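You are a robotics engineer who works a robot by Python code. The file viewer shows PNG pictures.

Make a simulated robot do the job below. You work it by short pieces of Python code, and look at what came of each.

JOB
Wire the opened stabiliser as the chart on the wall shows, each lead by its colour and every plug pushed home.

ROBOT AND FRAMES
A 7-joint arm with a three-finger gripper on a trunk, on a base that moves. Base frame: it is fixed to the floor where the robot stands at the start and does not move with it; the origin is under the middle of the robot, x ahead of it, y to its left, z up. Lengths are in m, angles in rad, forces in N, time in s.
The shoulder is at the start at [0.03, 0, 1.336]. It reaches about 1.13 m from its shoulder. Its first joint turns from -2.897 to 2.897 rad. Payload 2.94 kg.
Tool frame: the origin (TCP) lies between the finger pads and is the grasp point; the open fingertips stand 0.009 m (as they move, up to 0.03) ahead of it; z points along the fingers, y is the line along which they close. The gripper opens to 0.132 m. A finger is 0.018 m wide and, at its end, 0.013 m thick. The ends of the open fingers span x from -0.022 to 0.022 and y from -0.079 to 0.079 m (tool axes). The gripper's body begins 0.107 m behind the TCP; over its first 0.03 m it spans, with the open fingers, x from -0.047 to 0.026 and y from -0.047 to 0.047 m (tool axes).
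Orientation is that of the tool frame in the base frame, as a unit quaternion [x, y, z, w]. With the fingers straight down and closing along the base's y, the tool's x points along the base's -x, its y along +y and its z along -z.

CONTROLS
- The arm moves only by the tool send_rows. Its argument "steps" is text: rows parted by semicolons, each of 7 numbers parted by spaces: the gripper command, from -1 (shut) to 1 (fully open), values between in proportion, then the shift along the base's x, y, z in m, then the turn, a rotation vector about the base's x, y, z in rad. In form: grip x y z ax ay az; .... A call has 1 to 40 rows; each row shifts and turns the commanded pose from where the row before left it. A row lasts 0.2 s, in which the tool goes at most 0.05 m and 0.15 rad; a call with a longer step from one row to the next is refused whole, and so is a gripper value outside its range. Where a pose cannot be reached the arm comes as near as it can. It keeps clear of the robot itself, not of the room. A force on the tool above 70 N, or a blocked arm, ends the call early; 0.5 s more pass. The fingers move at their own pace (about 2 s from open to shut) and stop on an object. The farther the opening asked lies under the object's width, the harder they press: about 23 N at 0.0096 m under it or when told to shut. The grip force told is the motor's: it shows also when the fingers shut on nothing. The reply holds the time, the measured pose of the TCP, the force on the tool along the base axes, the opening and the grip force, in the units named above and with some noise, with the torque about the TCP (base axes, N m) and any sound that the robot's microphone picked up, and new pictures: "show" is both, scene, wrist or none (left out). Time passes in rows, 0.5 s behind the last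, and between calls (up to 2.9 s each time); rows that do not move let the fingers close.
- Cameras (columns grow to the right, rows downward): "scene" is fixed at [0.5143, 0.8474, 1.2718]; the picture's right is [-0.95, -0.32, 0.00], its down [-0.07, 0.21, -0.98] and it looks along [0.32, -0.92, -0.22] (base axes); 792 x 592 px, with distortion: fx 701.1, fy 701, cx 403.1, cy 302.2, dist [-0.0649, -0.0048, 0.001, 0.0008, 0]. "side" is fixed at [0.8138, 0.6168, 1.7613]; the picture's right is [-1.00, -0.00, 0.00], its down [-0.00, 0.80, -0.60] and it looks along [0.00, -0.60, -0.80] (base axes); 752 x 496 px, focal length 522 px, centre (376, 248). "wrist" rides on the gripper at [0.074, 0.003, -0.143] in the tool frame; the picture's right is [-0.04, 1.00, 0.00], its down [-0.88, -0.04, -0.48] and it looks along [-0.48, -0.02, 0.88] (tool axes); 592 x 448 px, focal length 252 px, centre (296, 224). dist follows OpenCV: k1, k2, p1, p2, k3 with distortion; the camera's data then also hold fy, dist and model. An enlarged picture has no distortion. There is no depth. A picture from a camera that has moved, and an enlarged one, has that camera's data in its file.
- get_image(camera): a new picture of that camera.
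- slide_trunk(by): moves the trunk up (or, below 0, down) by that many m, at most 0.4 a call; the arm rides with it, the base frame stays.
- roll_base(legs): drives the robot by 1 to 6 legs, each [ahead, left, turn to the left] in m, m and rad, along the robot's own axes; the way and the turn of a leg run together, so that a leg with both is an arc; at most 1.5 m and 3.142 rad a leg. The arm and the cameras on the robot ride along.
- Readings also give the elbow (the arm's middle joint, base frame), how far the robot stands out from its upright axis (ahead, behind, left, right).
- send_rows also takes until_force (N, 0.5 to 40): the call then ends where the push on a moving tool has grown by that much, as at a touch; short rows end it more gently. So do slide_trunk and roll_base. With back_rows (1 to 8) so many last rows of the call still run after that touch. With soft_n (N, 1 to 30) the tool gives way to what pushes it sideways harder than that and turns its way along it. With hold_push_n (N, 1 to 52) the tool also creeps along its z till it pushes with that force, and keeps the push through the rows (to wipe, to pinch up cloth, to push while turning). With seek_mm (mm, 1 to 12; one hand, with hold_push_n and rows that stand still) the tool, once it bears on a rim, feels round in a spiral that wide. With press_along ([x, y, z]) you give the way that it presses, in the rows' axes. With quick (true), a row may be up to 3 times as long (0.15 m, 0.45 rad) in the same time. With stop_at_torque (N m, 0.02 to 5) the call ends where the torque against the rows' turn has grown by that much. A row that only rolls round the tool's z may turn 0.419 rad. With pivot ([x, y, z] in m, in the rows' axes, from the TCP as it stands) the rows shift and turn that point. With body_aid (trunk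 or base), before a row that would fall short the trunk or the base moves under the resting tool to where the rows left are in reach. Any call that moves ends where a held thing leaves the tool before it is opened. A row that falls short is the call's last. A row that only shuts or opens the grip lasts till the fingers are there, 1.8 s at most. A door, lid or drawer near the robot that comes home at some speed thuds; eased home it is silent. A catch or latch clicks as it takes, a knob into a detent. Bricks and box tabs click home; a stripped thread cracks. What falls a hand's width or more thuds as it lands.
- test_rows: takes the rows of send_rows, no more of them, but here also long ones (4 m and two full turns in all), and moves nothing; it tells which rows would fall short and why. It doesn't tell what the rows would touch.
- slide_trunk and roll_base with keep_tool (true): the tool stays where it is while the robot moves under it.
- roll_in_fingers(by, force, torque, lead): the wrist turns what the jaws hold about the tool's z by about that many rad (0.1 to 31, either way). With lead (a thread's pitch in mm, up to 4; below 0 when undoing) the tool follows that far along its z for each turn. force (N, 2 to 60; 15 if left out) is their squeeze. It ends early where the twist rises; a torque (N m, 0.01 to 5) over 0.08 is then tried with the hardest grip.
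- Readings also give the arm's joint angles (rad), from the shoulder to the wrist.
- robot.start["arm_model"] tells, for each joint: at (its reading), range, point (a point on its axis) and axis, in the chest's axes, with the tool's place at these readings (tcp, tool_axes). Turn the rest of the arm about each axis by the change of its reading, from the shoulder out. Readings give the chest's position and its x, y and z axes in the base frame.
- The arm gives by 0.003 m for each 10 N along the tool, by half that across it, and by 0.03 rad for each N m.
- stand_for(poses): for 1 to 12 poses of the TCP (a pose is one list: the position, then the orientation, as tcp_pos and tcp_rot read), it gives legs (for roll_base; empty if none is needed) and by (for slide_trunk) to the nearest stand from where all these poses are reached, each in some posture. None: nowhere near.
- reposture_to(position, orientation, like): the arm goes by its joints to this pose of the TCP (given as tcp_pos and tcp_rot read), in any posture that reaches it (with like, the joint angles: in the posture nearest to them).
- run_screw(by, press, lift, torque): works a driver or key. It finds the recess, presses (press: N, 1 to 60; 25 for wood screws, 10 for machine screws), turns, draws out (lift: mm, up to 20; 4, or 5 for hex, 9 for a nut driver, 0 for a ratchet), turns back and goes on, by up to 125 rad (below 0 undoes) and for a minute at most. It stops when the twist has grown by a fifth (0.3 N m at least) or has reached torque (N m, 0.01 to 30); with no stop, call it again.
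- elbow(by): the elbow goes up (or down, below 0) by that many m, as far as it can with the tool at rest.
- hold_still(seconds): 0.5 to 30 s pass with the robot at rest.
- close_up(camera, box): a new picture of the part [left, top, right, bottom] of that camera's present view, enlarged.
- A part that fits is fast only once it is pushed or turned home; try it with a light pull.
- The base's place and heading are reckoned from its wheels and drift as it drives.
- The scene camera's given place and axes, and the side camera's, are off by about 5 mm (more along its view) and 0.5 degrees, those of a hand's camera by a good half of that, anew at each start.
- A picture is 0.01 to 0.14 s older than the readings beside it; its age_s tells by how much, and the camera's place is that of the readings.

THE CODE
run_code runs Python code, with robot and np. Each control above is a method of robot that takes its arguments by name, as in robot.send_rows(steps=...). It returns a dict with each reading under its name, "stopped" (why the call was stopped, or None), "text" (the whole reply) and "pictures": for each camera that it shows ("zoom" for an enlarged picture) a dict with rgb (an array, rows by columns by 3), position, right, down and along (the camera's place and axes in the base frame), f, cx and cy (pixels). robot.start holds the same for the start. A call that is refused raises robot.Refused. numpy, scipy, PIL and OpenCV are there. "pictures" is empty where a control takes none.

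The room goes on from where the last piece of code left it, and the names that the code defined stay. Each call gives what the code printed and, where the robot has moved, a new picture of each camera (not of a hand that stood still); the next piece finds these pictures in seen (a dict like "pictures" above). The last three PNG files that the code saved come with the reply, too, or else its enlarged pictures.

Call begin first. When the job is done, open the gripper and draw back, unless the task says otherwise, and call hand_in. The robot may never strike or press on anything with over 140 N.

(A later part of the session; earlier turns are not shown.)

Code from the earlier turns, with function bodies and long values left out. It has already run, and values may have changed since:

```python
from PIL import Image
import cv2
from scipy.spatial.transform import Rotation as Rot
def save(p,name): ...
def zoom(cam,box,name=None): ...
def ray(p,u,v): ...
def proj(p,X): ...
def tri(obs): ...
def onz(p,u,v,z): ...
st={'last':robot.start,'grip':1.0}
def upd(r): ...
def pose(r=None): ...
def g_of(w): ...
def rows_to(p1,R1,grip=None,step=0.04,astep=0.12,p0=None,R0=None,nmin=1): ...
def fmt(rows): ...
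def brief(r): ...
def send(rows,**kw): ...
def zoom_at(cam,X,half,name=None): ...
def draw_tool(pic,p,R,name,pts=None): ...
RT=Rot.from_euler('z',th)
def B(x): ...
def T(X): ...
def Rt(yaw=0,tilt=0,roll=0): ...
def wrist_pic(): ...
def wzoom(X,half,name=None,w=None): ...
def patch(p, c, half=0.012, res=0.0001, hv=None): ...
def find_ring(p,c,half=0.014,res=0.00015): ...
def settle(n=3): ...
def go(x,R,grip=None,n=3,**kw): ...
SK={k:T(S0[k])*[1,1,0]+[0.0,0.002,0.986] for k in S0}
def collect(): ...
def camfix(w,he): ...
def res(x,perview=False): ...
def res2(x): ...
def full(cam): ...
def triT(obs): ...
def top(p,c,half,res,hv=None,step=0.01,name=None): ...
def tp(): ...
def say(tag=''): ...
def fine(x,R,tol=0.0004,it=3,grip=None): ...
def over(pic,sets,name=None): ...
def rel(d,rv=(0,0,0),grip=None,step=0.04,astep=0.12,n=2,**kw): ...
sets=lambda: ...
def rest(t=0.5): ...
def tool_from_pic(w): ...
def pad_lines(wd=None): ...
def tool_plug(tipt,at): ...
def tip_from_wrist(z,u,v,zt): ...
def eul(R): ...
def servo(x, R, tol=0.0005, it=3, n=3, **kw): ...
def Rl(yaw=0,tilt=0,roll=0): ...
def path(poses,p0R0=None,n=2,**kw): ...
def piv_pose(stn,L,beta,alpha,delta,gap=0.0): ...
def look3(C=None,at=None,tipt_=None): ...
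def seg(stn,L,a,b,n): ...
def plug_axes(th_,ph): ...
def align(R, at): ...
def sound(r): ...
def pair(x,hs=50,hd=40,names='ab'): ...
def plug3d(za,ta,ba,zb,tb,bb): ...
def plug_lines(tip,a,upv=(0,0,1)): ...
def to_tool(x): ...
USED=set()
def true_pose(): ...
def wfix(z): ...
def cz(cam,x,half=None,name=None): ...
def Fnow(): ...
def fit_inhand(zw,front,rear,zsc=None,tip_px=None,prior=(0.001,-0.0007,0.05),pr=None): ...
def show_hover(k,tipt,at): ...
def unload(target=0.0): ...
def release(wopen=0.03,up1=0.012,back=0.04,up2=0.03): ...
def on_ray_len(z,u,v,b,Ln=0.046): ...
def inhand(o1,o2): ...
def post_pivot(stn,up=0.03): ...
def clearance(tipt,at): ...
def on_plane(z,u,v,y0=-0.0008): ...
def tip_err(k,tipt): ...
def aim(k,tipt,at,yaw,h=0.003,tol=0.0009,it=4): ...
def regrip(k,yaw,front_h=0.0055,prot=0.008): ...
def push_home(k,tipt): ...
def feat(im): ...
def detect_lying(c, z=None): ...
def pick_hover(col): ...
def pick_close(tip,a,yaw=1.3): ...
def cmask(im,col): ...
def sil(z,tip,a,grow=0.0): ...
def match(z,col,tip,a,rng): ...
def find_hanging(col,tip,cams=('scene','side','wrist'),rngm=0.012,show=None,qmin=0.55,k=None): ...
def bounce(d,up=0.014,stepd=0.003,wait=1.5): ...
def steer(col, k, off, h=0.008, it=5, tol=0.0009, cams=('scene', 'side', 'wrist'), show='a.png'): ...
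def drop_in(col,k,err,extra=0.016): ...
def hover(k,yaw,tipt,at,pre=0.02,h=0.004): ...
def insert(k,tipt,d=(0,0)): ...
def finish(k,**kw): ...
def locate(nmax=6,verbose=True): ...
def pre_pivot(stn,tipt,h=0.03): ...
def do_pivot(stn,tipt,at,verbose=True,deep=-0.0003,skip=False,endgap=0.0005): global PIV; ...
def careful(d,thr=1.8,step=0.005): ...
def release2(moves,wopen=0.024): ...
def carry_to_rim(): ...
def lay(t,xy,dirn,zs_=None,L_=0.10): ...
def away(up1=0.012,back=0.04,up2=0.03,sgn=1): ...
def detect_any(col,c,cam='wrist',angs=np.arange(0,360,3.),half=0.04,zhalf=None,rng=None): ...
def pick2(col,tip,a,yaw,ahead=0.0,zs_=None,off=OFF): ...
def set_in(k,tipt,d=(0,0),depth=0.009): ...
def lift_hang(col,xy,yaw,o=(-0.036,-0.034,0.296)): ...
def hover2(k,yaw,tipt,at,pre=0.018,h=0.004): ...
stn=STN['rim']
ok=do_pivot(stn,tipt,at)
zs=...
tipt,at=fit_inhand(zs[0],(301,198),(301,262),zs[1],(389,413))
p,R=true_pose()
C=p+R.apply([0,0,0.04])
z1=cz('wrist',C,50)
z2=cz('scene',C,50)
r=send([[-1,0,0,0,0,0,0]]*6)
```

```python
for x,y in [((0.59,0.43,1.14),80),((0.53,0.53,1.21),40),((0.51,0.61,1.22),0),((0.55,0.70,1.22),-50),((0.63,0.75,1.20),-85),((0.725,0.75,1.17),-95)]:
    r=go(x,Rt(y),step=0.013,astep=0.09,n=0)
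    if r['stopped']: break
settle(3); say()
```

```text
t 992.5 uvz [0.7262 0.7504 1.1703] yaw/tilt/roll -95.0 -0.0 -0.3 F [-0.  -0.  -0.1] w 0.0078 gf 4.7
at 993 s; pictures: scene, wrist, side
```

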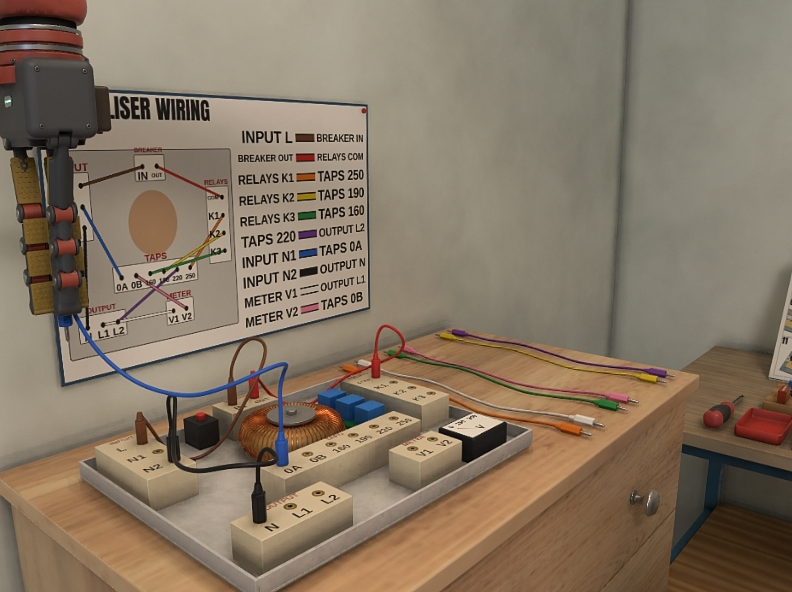

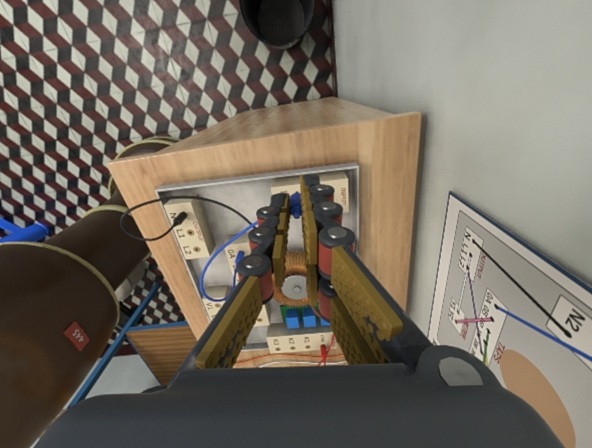

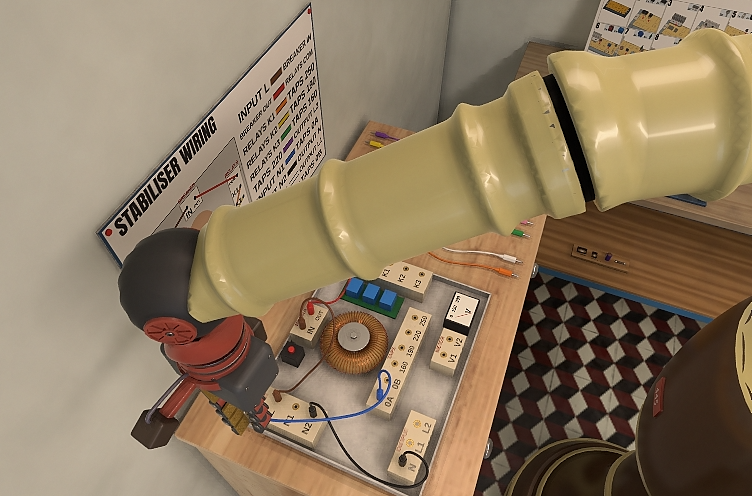

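```python
true_pose()
cz('scene',SK['0A']+[0.03,0.03,0.06],130,'a.png'); cz('side',SK['0A']+[0.02,0.02,0.05],80,'b.png'); z=cz('wrist',SK['0A']+[0,0,0.06],90,'c.png')
```

```text
at 993 s; pictures: a.png, b.png, c.png
```

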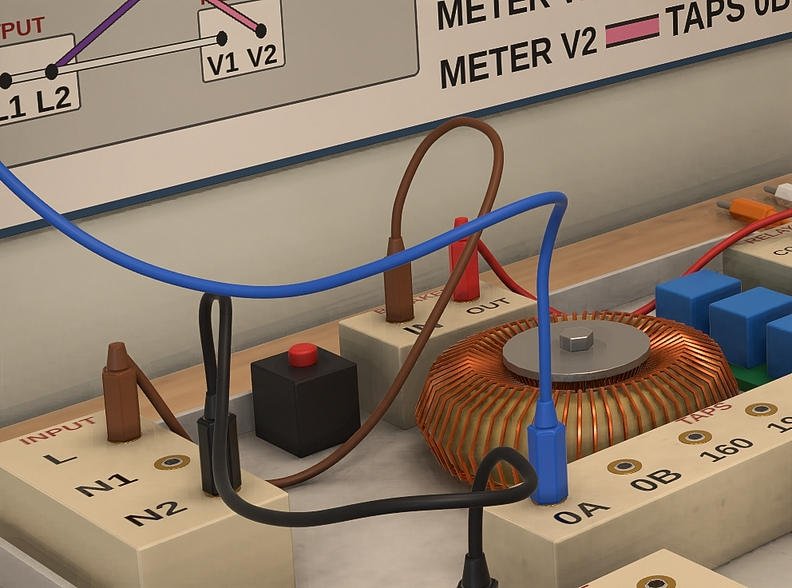

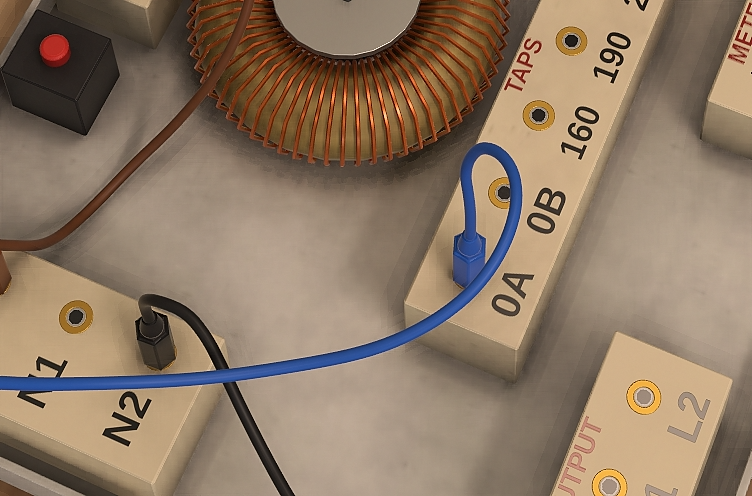

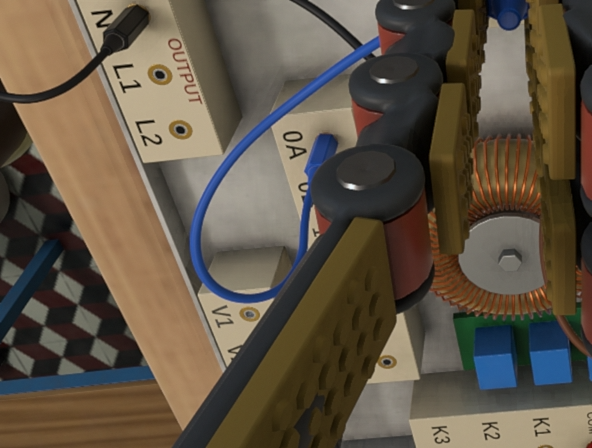

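```python
go((0.77,0.69,1.23),Rt(-110),step=0.012,astep=0.08,n=0)
go((0.79,0.61,1.25),Rt(-125),step=0.01,astep=0.08,n=3); say()
s1=robot.get_image(camera='scene')['pictures']['scene']
go((0.795,0.60,1.16),Rt(-125),step=0.01,astep=0.08,n=3); say(); save(s1,'a.png')
```

```text
t 997.2 uvz [0.7899 0.6104 1.2495] yaw/tilt/roll -125.0 0.4 0.0 F [-0.1  0.1 -0.2] w 0.0078 gf 4.6 
 t 999.9 uvz [0.794  0.5987 1.1622] yaw/tilt/roll -125.1 -0.1 -0.2 F [-0.2  0.2 -0.2] w 0.0078 gf 4.7
at 1000 s; pictures: scene, wrist, side, a.png
```

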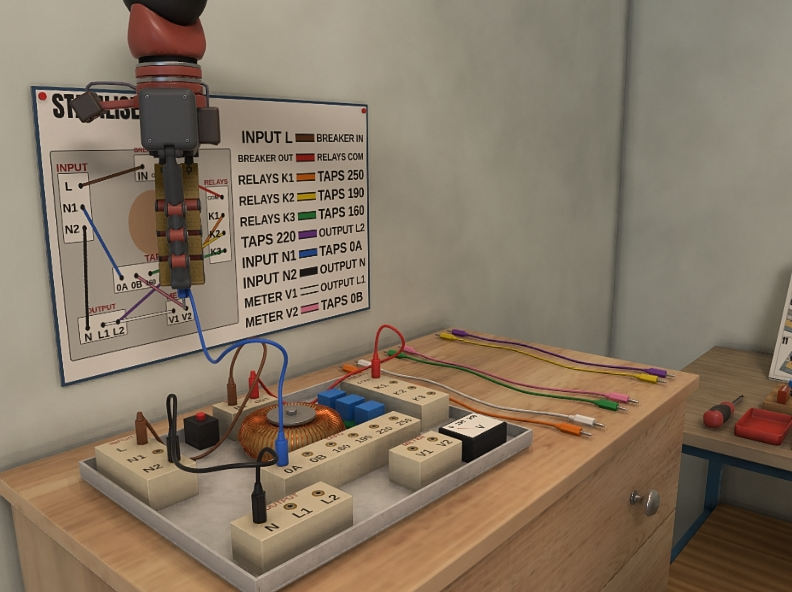

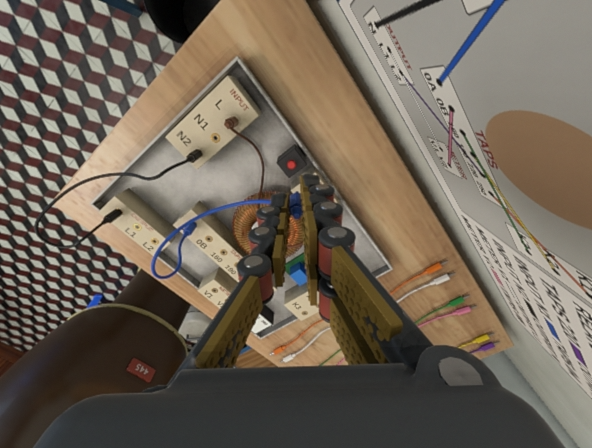

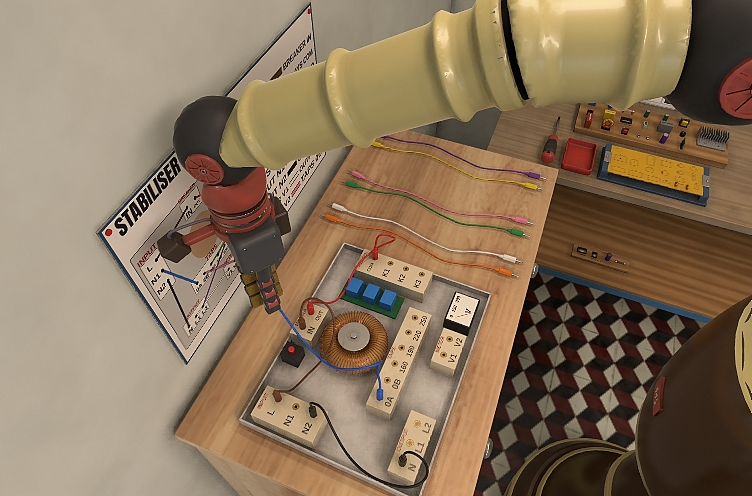

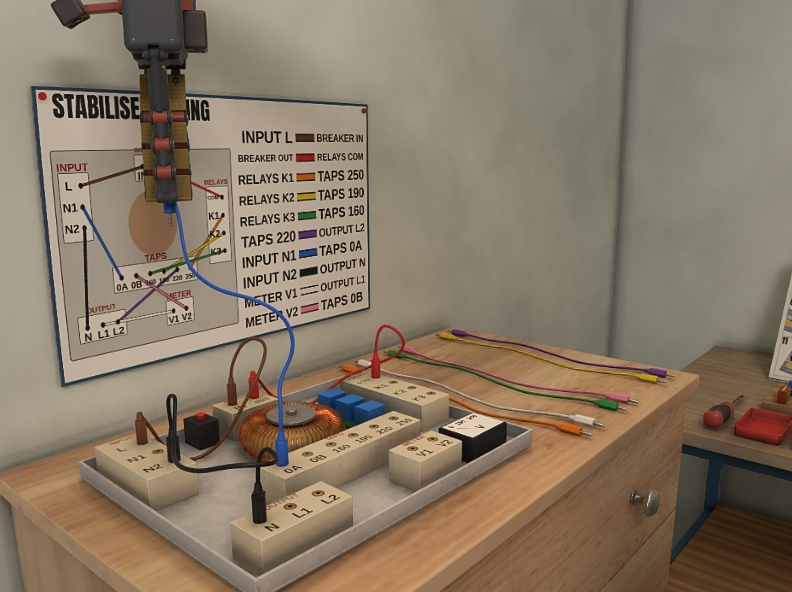

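```python
go((0.77,0.62,1.12),Rt(-115),step=0.008,astep=0.08,n=0)
Ri=align(Rl(-90),at)
go(SK['N1']+[0.003,0,0.055]-Ri.apply(tipt),RT*Ri,step=0.008,astep=0.07,n=3); say()
st['corr']=(np.zeros(3),Rot.identity()); p,R=locate(); C=p+R.apply([0,0,0.04])
z1=cz('wrist',C,50); z2=cz('scene',C,70)
save(np.hstack([over(z1,[(tool_plug(tipt,at),(0,255,0))])[:,100:500],over(z2,[(tool_plug(tipt,at),(0,255,0))])[70:518,150:650]]),'a.png')
```

```text
t 1004.2 uvz [0.7334 0.6725 1.1005] yaw/tilt/roll -90.2 -3.3 -0.2 F [ 0.1  0.1 -0.2] w 0.0078 gf 4.8 
locate 7 d mm [-0.4  0.6 -0.1] rot deg [ 0.   -0.05  0.  ] rms 0.11
at 1004 s; pictures: scene, wrist, side, a.png
```

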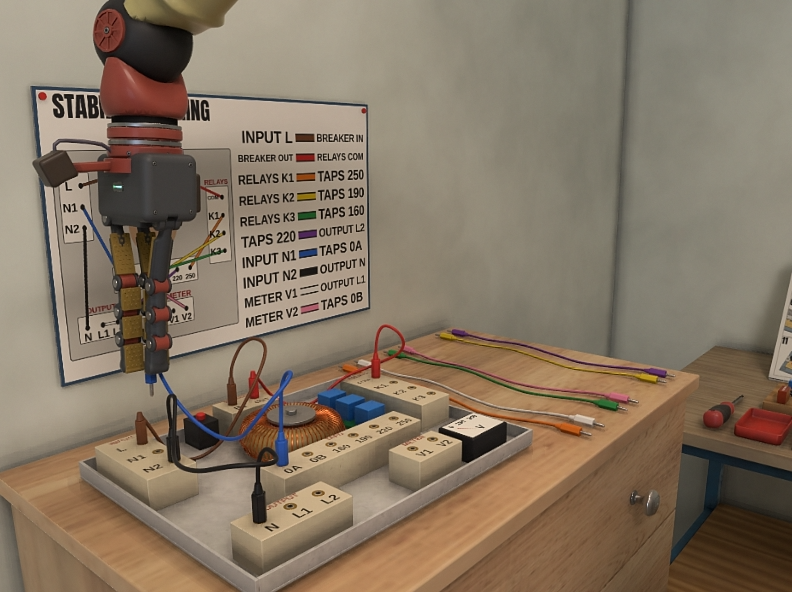

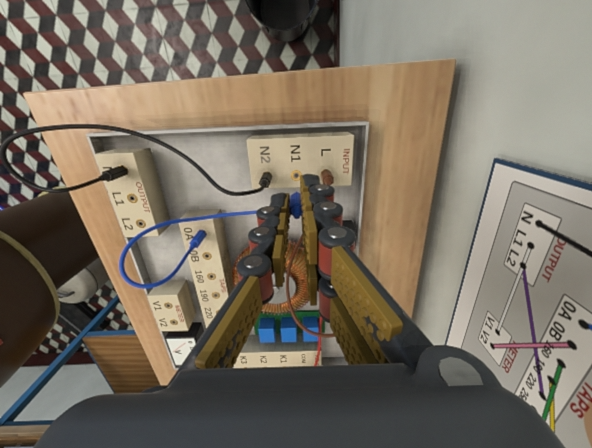

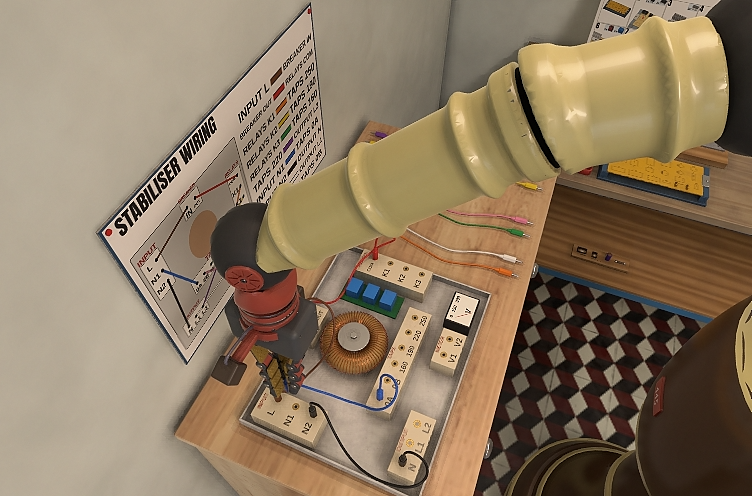

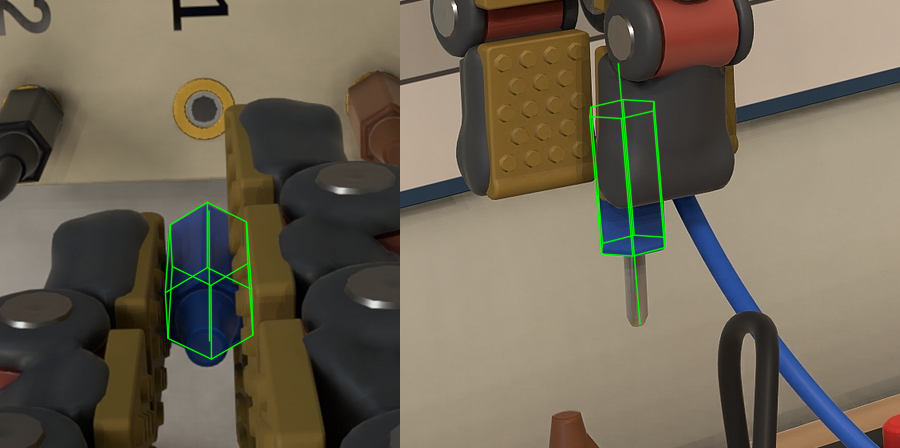

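```python
r=rel([0,0,-0.035],step=0.005,n=0,until_force=3); print(r['stopped'])
locate(); aim('N1',tipt,at,-90,h=0.004); zs=show_hover('N1',tipt,at); say()
```

```text
None
locate 7 d mm [-0.8 -0.1  0.6] rot deg [ 0.02 -0.07 -0.07] rms 0.16
tip err mm [-0.1 -0.6  3.7] F [ 0.   0.2 -0.3] iters 1
 t 1008.0 uvz [0.732  0.6717 1.0477] yaw/tilt/roll -90.2 -3.3 -0.2 F [ 0.   0.2 -0.3] w 0.0078 gf 4.4
at 1008 s; pictures: scene, wrist, side, a.png
```

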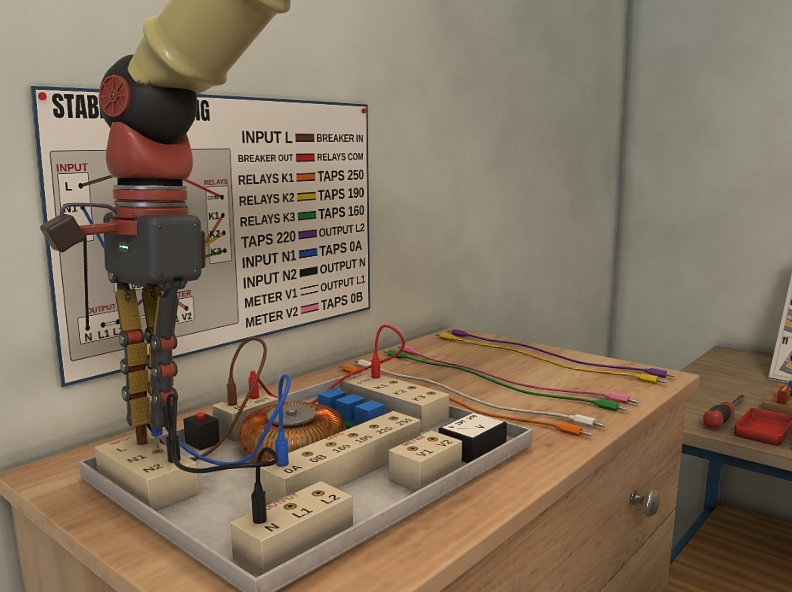

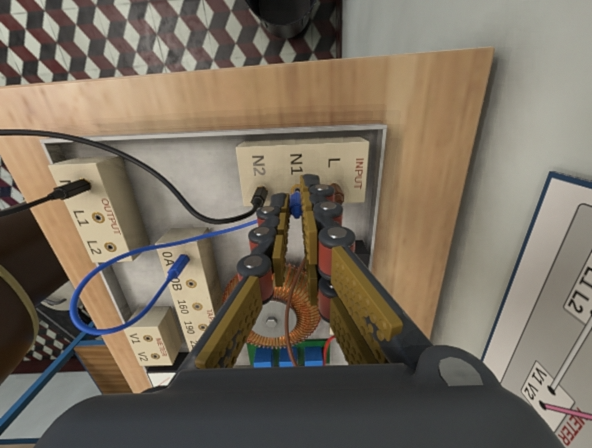

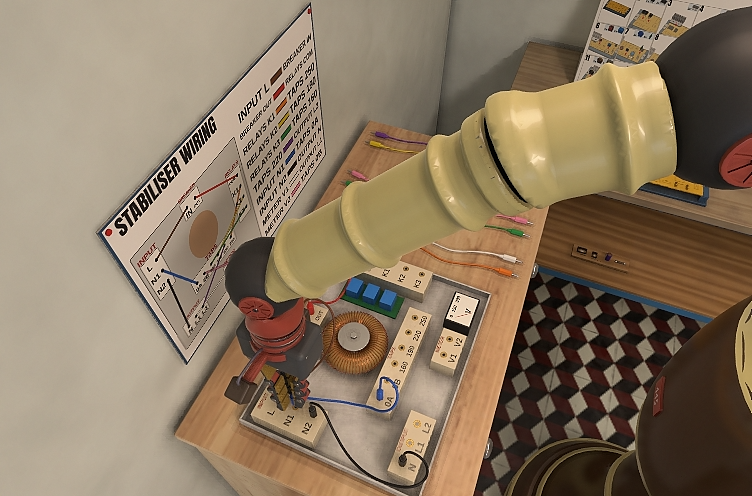

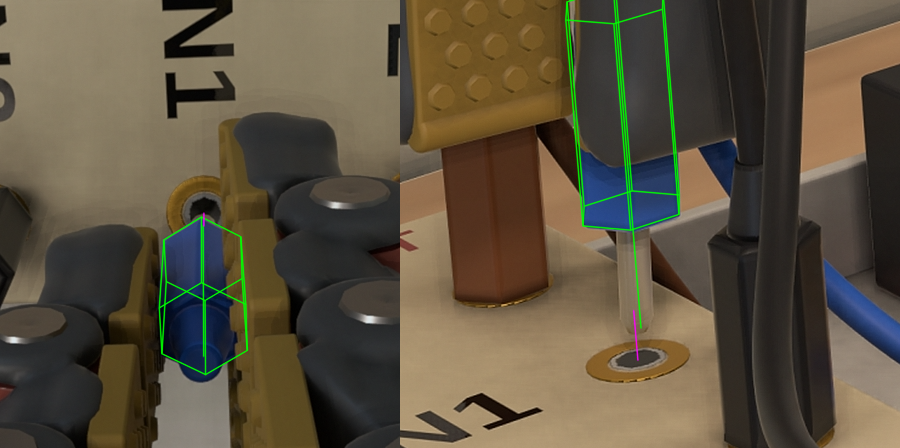

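```python
ok=set_in('N1',tipt,d=(0,0.0004))
zs=show_hover('N1',tipt,at); say()
```

```text
entered [-1.2 -0.2 -3.4] [ 0.5 -0.7  3.2]
set in [-0.8 -0.9 -8.3] [-0.5 -0.   6. ]
 t 1012.9 uvz [0.7328 0.6713 1.0363] yaw/tilt/roll -90.2 -3.3 -0.2 F [-0.5 -0.   6. ] w 0.0078 gf 4.0
at 1013 s; pictures: scene, wrist, side, a.png
```

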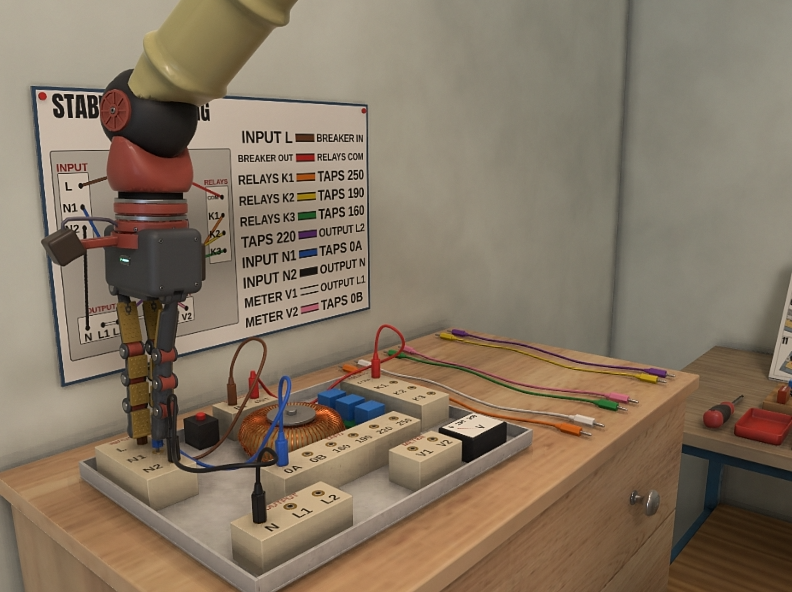

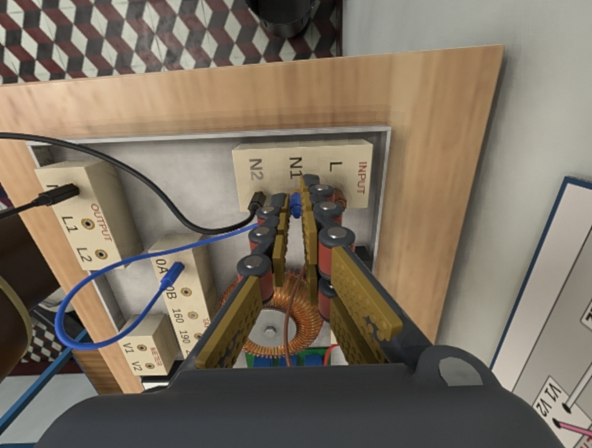

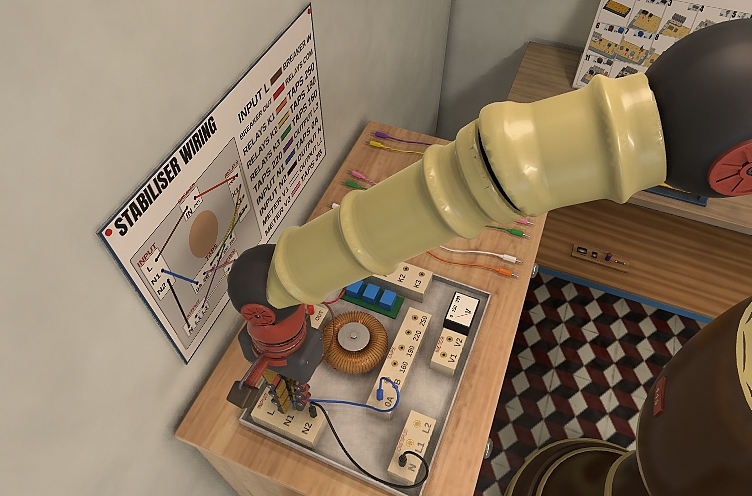

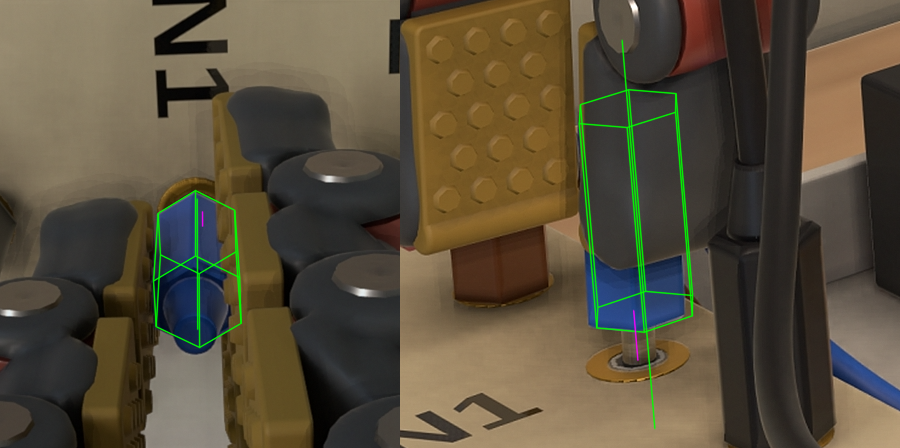

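```python
tipt=regrip('N1',-90,prot=0.009); at=np.array([0,0,1.])
send([[-1,0,0,0,0,0,0]]*3); say()
ok=push_home('N1',tipt); zs=show_hover('N1',tipt,at)
```

```text
regrip err [-1.   0.8 -0.6] [-0.1 -0.1 -0. ]
 t 1018.4 uvz [0.7324 0.674  1.0365] yaw/tilt/roll -90.2 -0.0 0.0 F [-0.8 -0.1 -0.1] w 0.0075 gf 23.0 
0.1mm [-4.7 -0.7  4.4] | 2.7mm [-4.4 -1.7  8.6] | 5.0mm [-4.6 -1.3  8.6] | 6.8mm [-4.3 -1.6  8.6] SNAP | 6.9mm [-4.1 -0.3 12.9] | 6.9mm [-4.8 -1.8 17. ]
tip now [ -1.5   0.1 -14.7] ['heard: snap'] None
at 1026 s; pictures: scene, wrist, side, a.png
```

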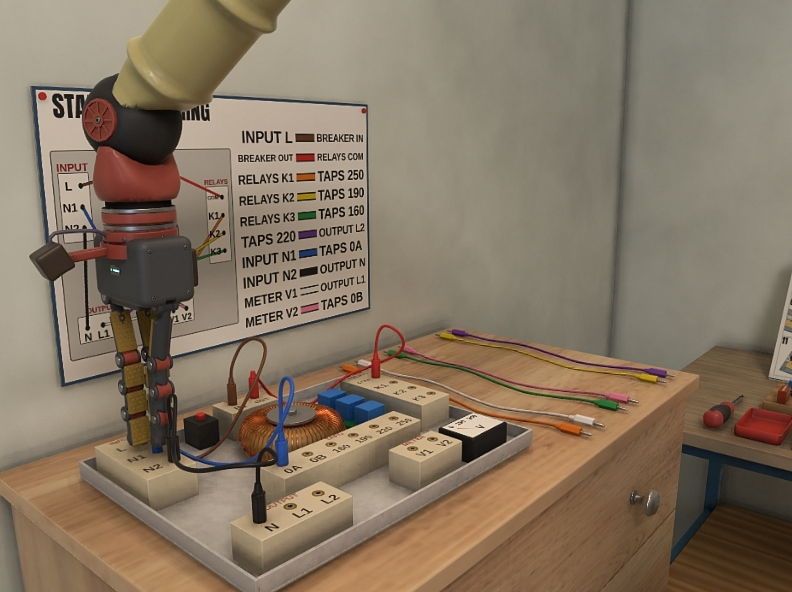

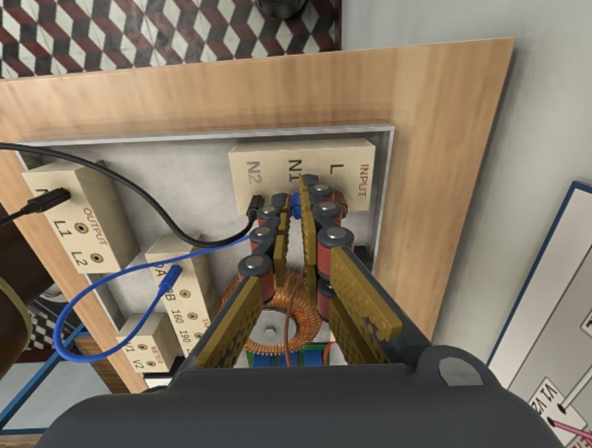

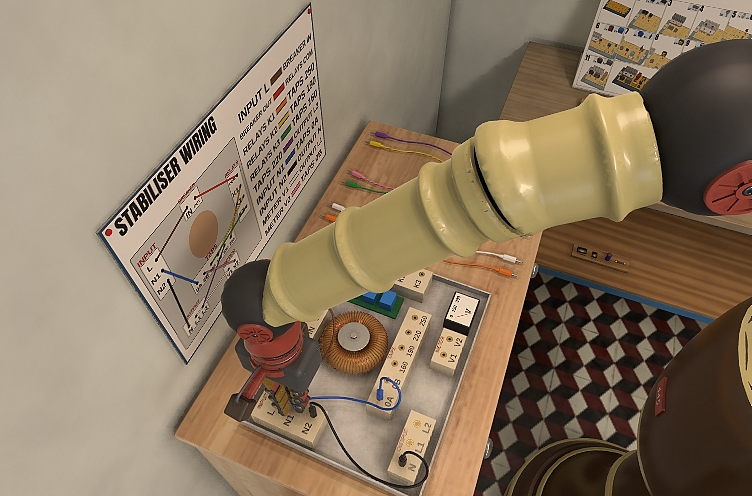

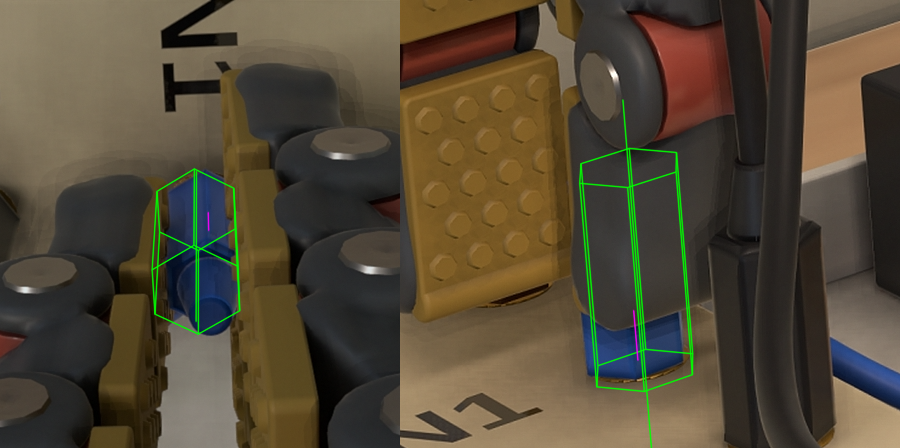

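```python
USED.add('N1')
ok=release2(away(0.003,0.036,0.0),wopen=0.016); print(ok)
if ok and careful([0,0,0.07]):
    rel([0,0,0.08],step=0.02,n=0); go([0.60,0.50,1.22],Rt(-10),step=0.025,astep=0.14,n=3)
    cz('scene',SK['0A']+[0.03,0.03,0.04],130,'a.png'); cz('side',SK['0A']+[0.0,0.02,0.03],90,'b.png')
```

```text
unloaded F [ 2.4  0.7 -0.1] [0.732  0.6733 1.0295]
released t 1034.3 uvz [0.7323 0.7109 1.0322] yaw/tilt/roll -90.1 -0.3 0.2 F [ 0.4 -0.   0.6] w 0.0156 gf 0.0 
True
at 1042 s; pictures: scene, wrist, side, a.png, b.png
```

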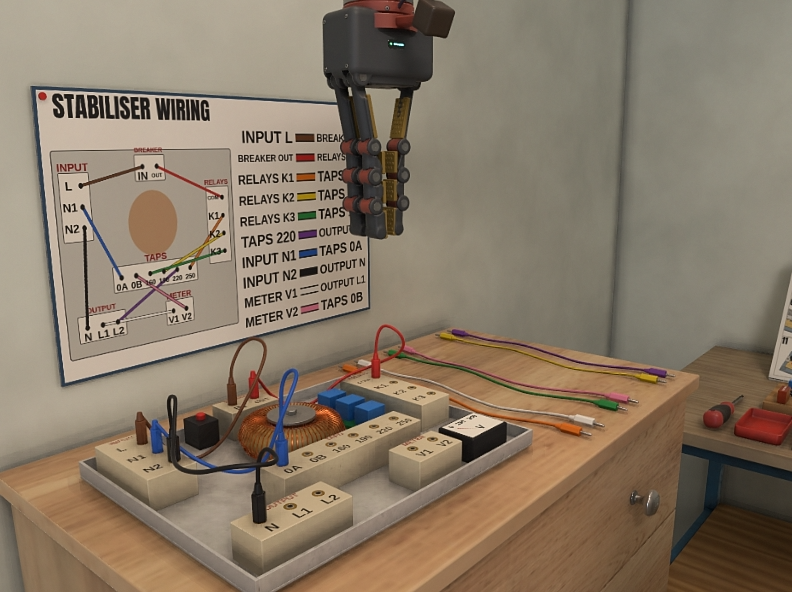

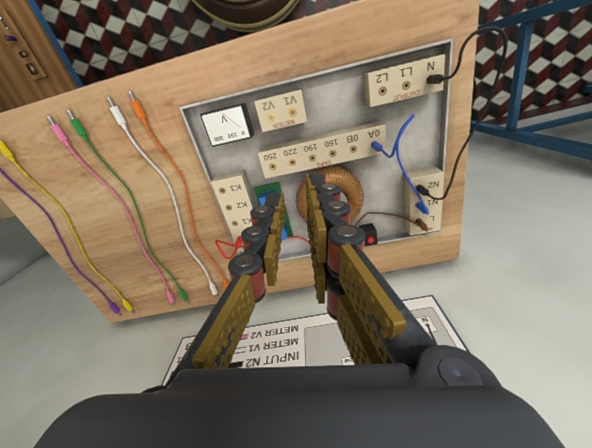

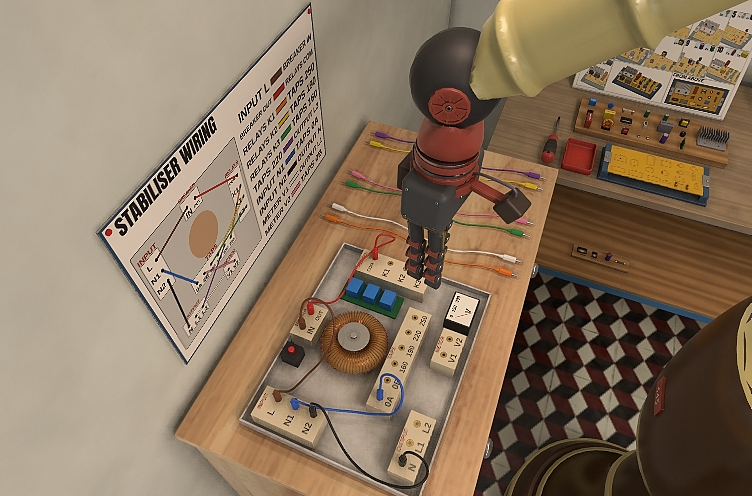

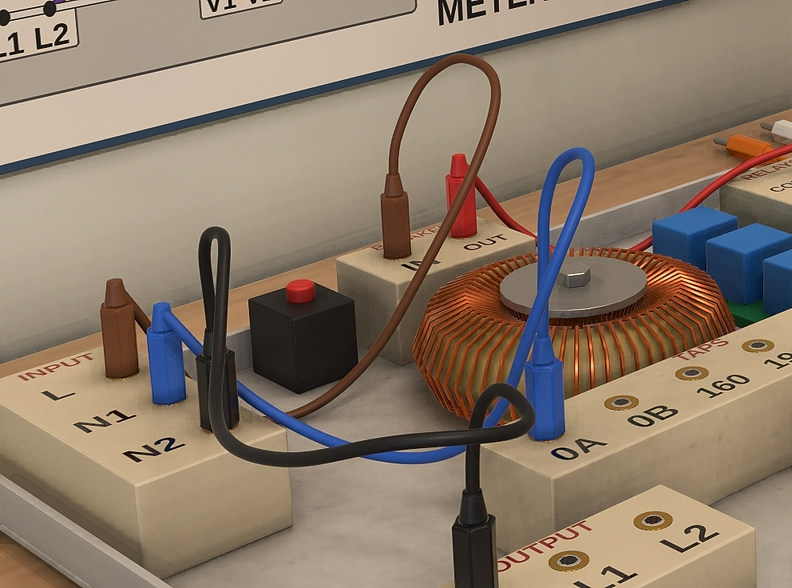

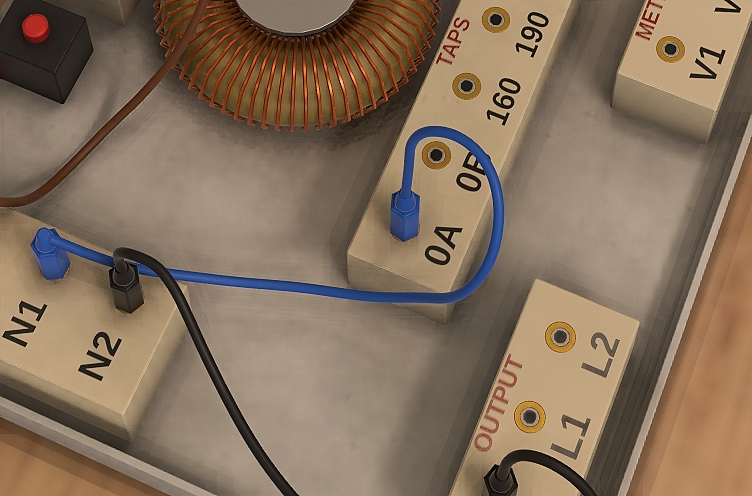

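```python
from PIL import ImageDraw
RGBC={'red':(220,0,0),'orange':(255,120,0),'yellow':(200,190,0),'green':(0,160,0),'blue':(0,60,255),'purple':(130,0,200),'pink':(255,90,180),'black':(0,0,0),'white':(130,130,130),'brown':(120,60,20)}
def carve(cols,c,half=(0.11,0.11),zr=(0.955,1.11),res=0.002,cams=('scene','side','wrist'),hz={'scene':170,'side':110,'wrist':130},dil=7):
    pics=[cz(cam,np.array([c[0],c[1],1.02]),hz[cam]) for cam in cams]
    U,V,W=np.meshgrid(np.arange(c[0]-half[0],c[0]+half[0],res),np.arange(c[1]-half[1],c[1]+half[1],res),np.arange(*zr,res),indexing='ij')
    P=np.stack([U,V,W],-1).reshape(-1,3); PB=B(P); uvs=[np.round(proj(z,PB)).astype(int) for z in pics]; out={}
    for col in cols:
        keep=np.ones(len(P),bool)
        for z,uv in zip(pics,uvs):
            m=cv2.dilate(cmask(z['rgb'],col),np.ones((dil,dil),np.uint8)); H,W_=m.shape
            ins=(uv[:,0]>=0)&(uv[:,0]<W_)&(uv[:,1]>=0)&(uv[:,1]<H); k=np.zeros(len(P),bool); k[ins]=m[uv[ins,1],uv[ins,0]]>0; keep&=k
        out[col]=P[keep]
    return out,pics
def plan_plot(out,c,half=0.13,name='a.png'):
    S=3000; n=int(2*half*S); im=Image.new('RGB',(n,n),'white'); d=ImageDraw.Draw(im)
    px=lambda u,v:((c[1]+half-v)*S,(c[0]+half-u)*S)
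    for g in np.arange(0.3,0.9,0.02):
        g=round(g,2); d.line([px(g,0),px(g,1)],fill=(230,230,230)); d.line([px(0,g),px(1,g)],fill=(230,230,230)); d.text((2,px(g,0)[1]),'%.2f'%g,fill=0); d.text((px(0,g)[0],2),'%.2f'%g,fill=0)
    for k,s in SK.items():
        x,y=px(*s[:2]); d.ellipse([x-12,y-12,x+12,y+12],outline=(200,150,0)); d.text((x+12,y+8),k,fill=(150,100,0))
    for col,P in out.items():
        for p in P: x,y=px(*p[:2]); d.ellipse([x-2,y-2,x+2,y+2],fill=RGBC[col])
        lab=[]
        for p in P[np.argsort(-P[:,2])]:
            if all(np.linalg.norm(p-q)>0.022 for q in lab): lab.append(p); d.text(tuple(np.array(px(*p[:2]))+[7,-12]),'%d'%round((p[2]-0.994)*1000),fill=RGBC[col])
    im.save(name)
st['corr']=(np.zeros(3),Rot.identity()); locate()
out,pics=carve(['blue','black'],(0.6,0.64)); print({k:len(v) for k,v in out.items()}); plan_plot(out,(0.6,0.63))
```

```text
locate 6 d mm [ 1.   0.2 -0.7] rot deg [ 0.01 -0.04  0.06] rms 0.18
{'blue': 1877, 'black': 4106}
at 1042 s; pictures: a.png
```

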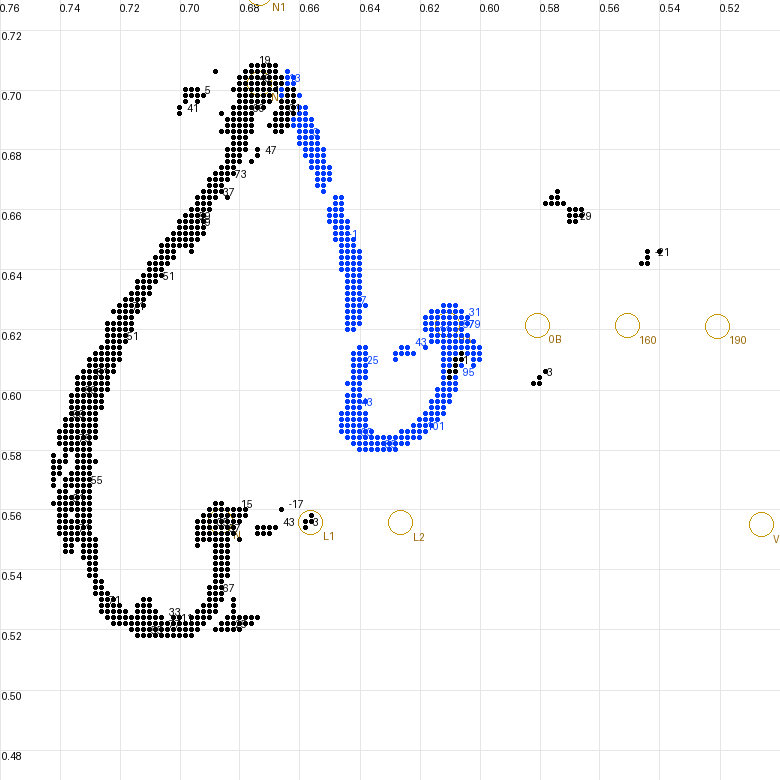

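```python
go([0.53,0.15,1.17],Rt(1),step=0.03,astep=0.14,n=0,grip=g_of(0.02))
tip,a,yaw,zz=pick_hover('purple'); save(over(zz,[(plug_lines(tip,a),(0,255,0))]),'a.png')
```

```text
purple [0.4856 0.0105 0.957 ] 3.0 quality 0.90
at 1050 s; pictures: scene, wrist, side, a.png
```

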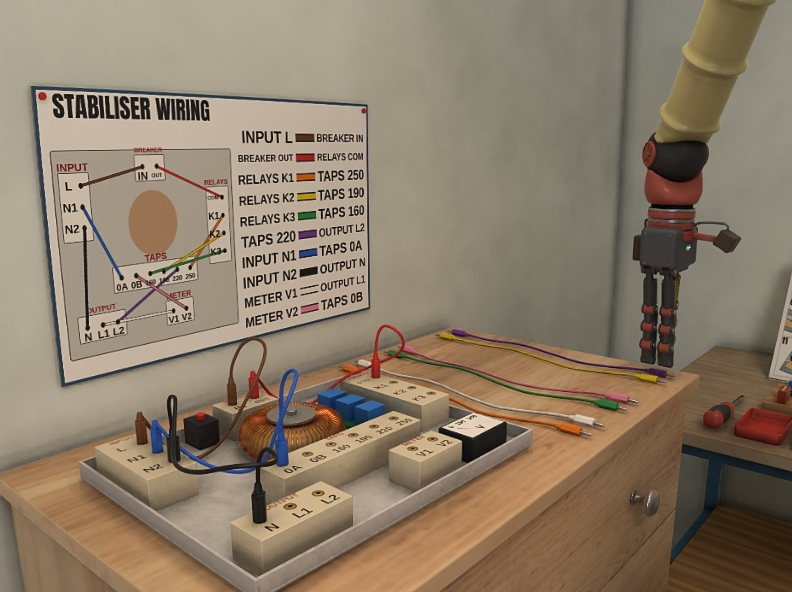

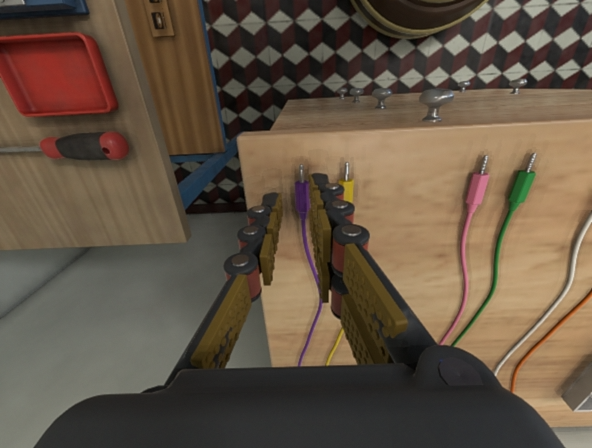

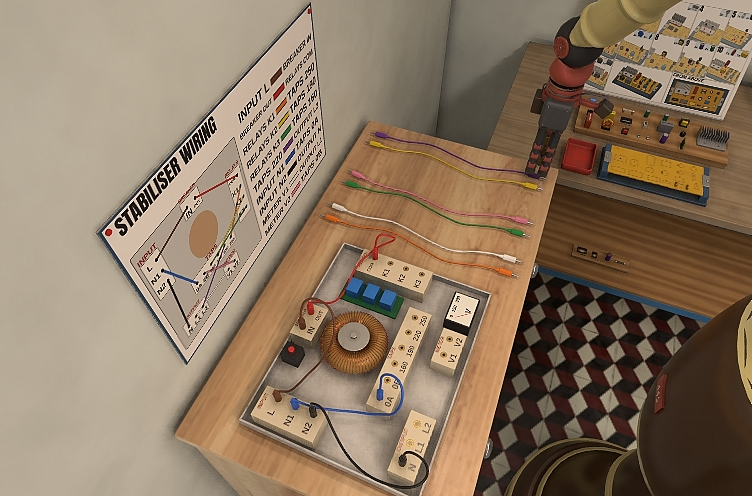

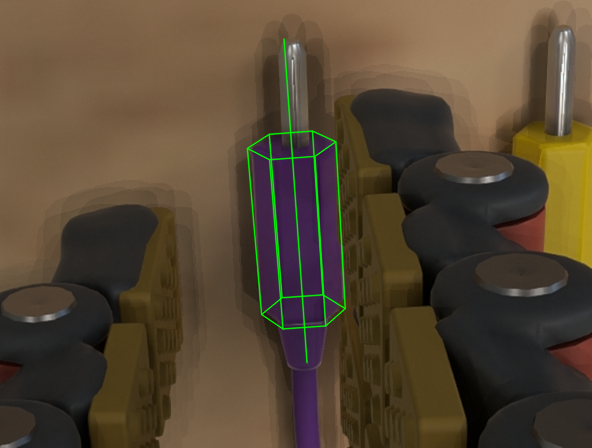

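```python
tipt,at=pick_close(tip,a)
go([0.53,0.015,1.17],Rt(2),step=0.018,n=0)
go([0.66,0.03,1.34],Rt(5),step=0.015,n=0)
go([0.67,0.10,1.36],Rt(10),step=0.012,n=3); say()
```

```text
before closing: tip in tool [ 0.0285 -0.0012  0.0214] q 0.92 F [-0.   0.1  0.1]
picked t 1058.8 uvz [0.5134 0.0129 1.0031] yaw/tilt/roll 1.5 0.3 0.1 F [ 0.2 -0.2  0.2] w 0.0116 gf 12.3 
 t 1067.4 uvz [0.669  0.0996 1.3604] yaw/tilt/roll 10.1 -0.3 -0.3 F [ 0.1  0.2 -0.1] w 0.0116 gf 11.8
at 1068 s; pictures: scene, wrist, side, 2013_zoom.png, 2018_zoom.png
```

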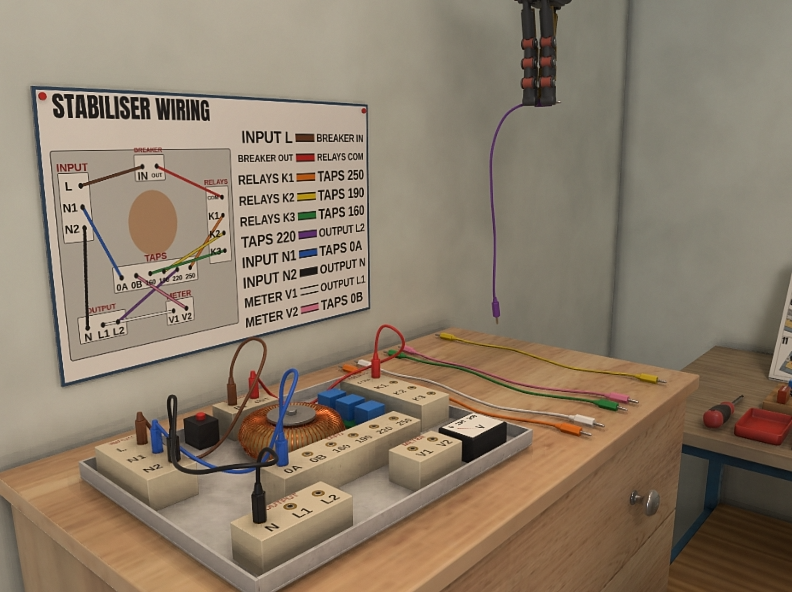

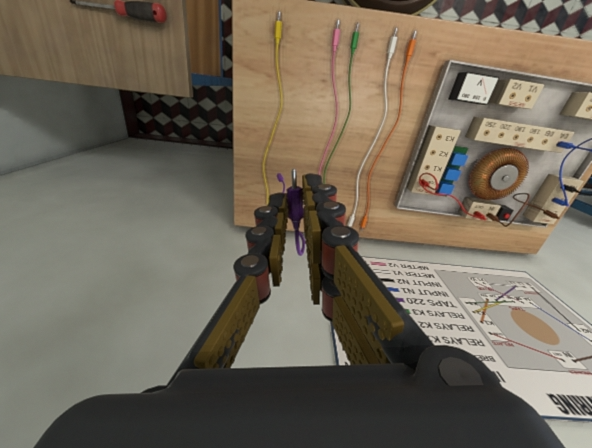

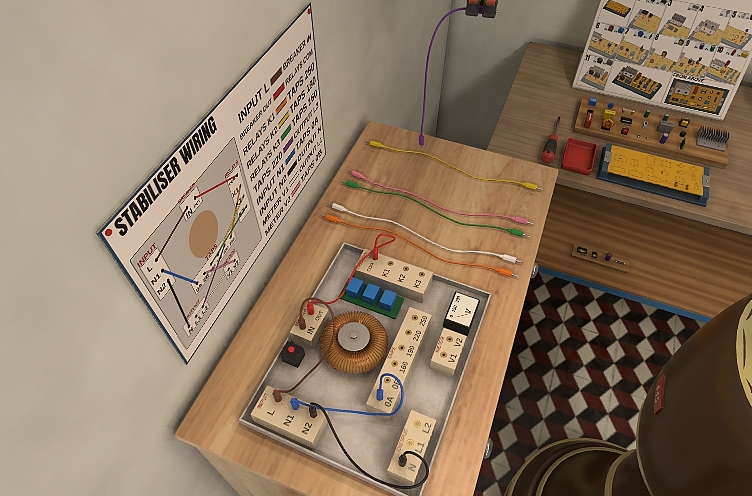

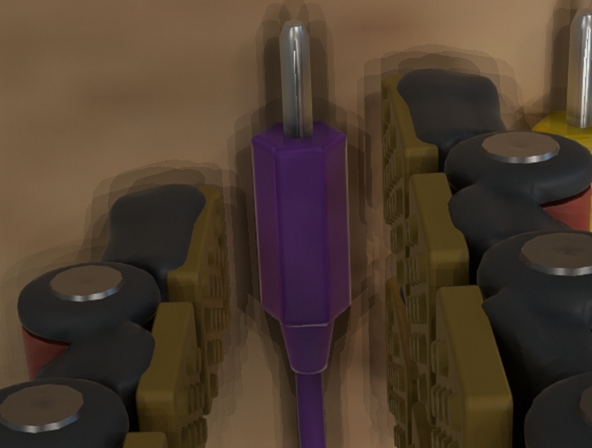

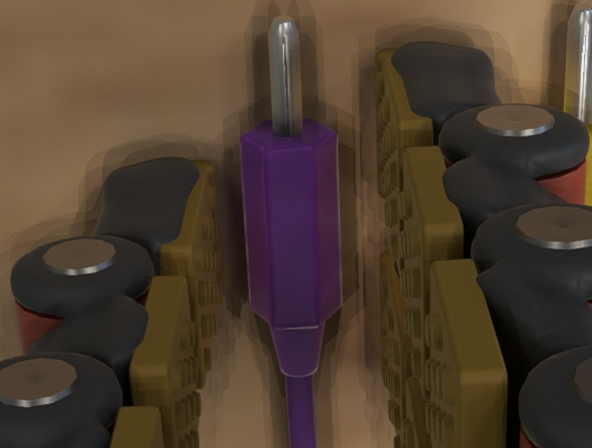

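```python
go([0.57,0.25,1.385],Rt(55),step=0.012,astep=0.06,n=0)
go([0.555,0.50,1.385],Rt(90),step=0.010,astep=0.06,n=0); rest(2.0); say()
st['corr']=(np.zeros(3),Rot.identity()); p,R=true_pose()
t,qs,e=find_hanging('purple',p+R.apply([-0.06,0,0.36]),rngm=0.03,show='a.png'); print(t,qs,e,None if t is None else R.inv().apply(t-p))
```

```text
t 1083.5 uvz [0.5564 0.5007 1.3837] yaw/tilt/roll 90.1 -0.1 0.2 F [-0.2  0.1 -0.3] w 0.0116 gf 11.8 
[0.5539 0.5631 1.0229] [0.91, 0.7, 0.56] [0.0001, 0.0001] [-0.0635  0.0005  0.3604]
at 1085 s; pictures: scene, wrist, side, a.png
```

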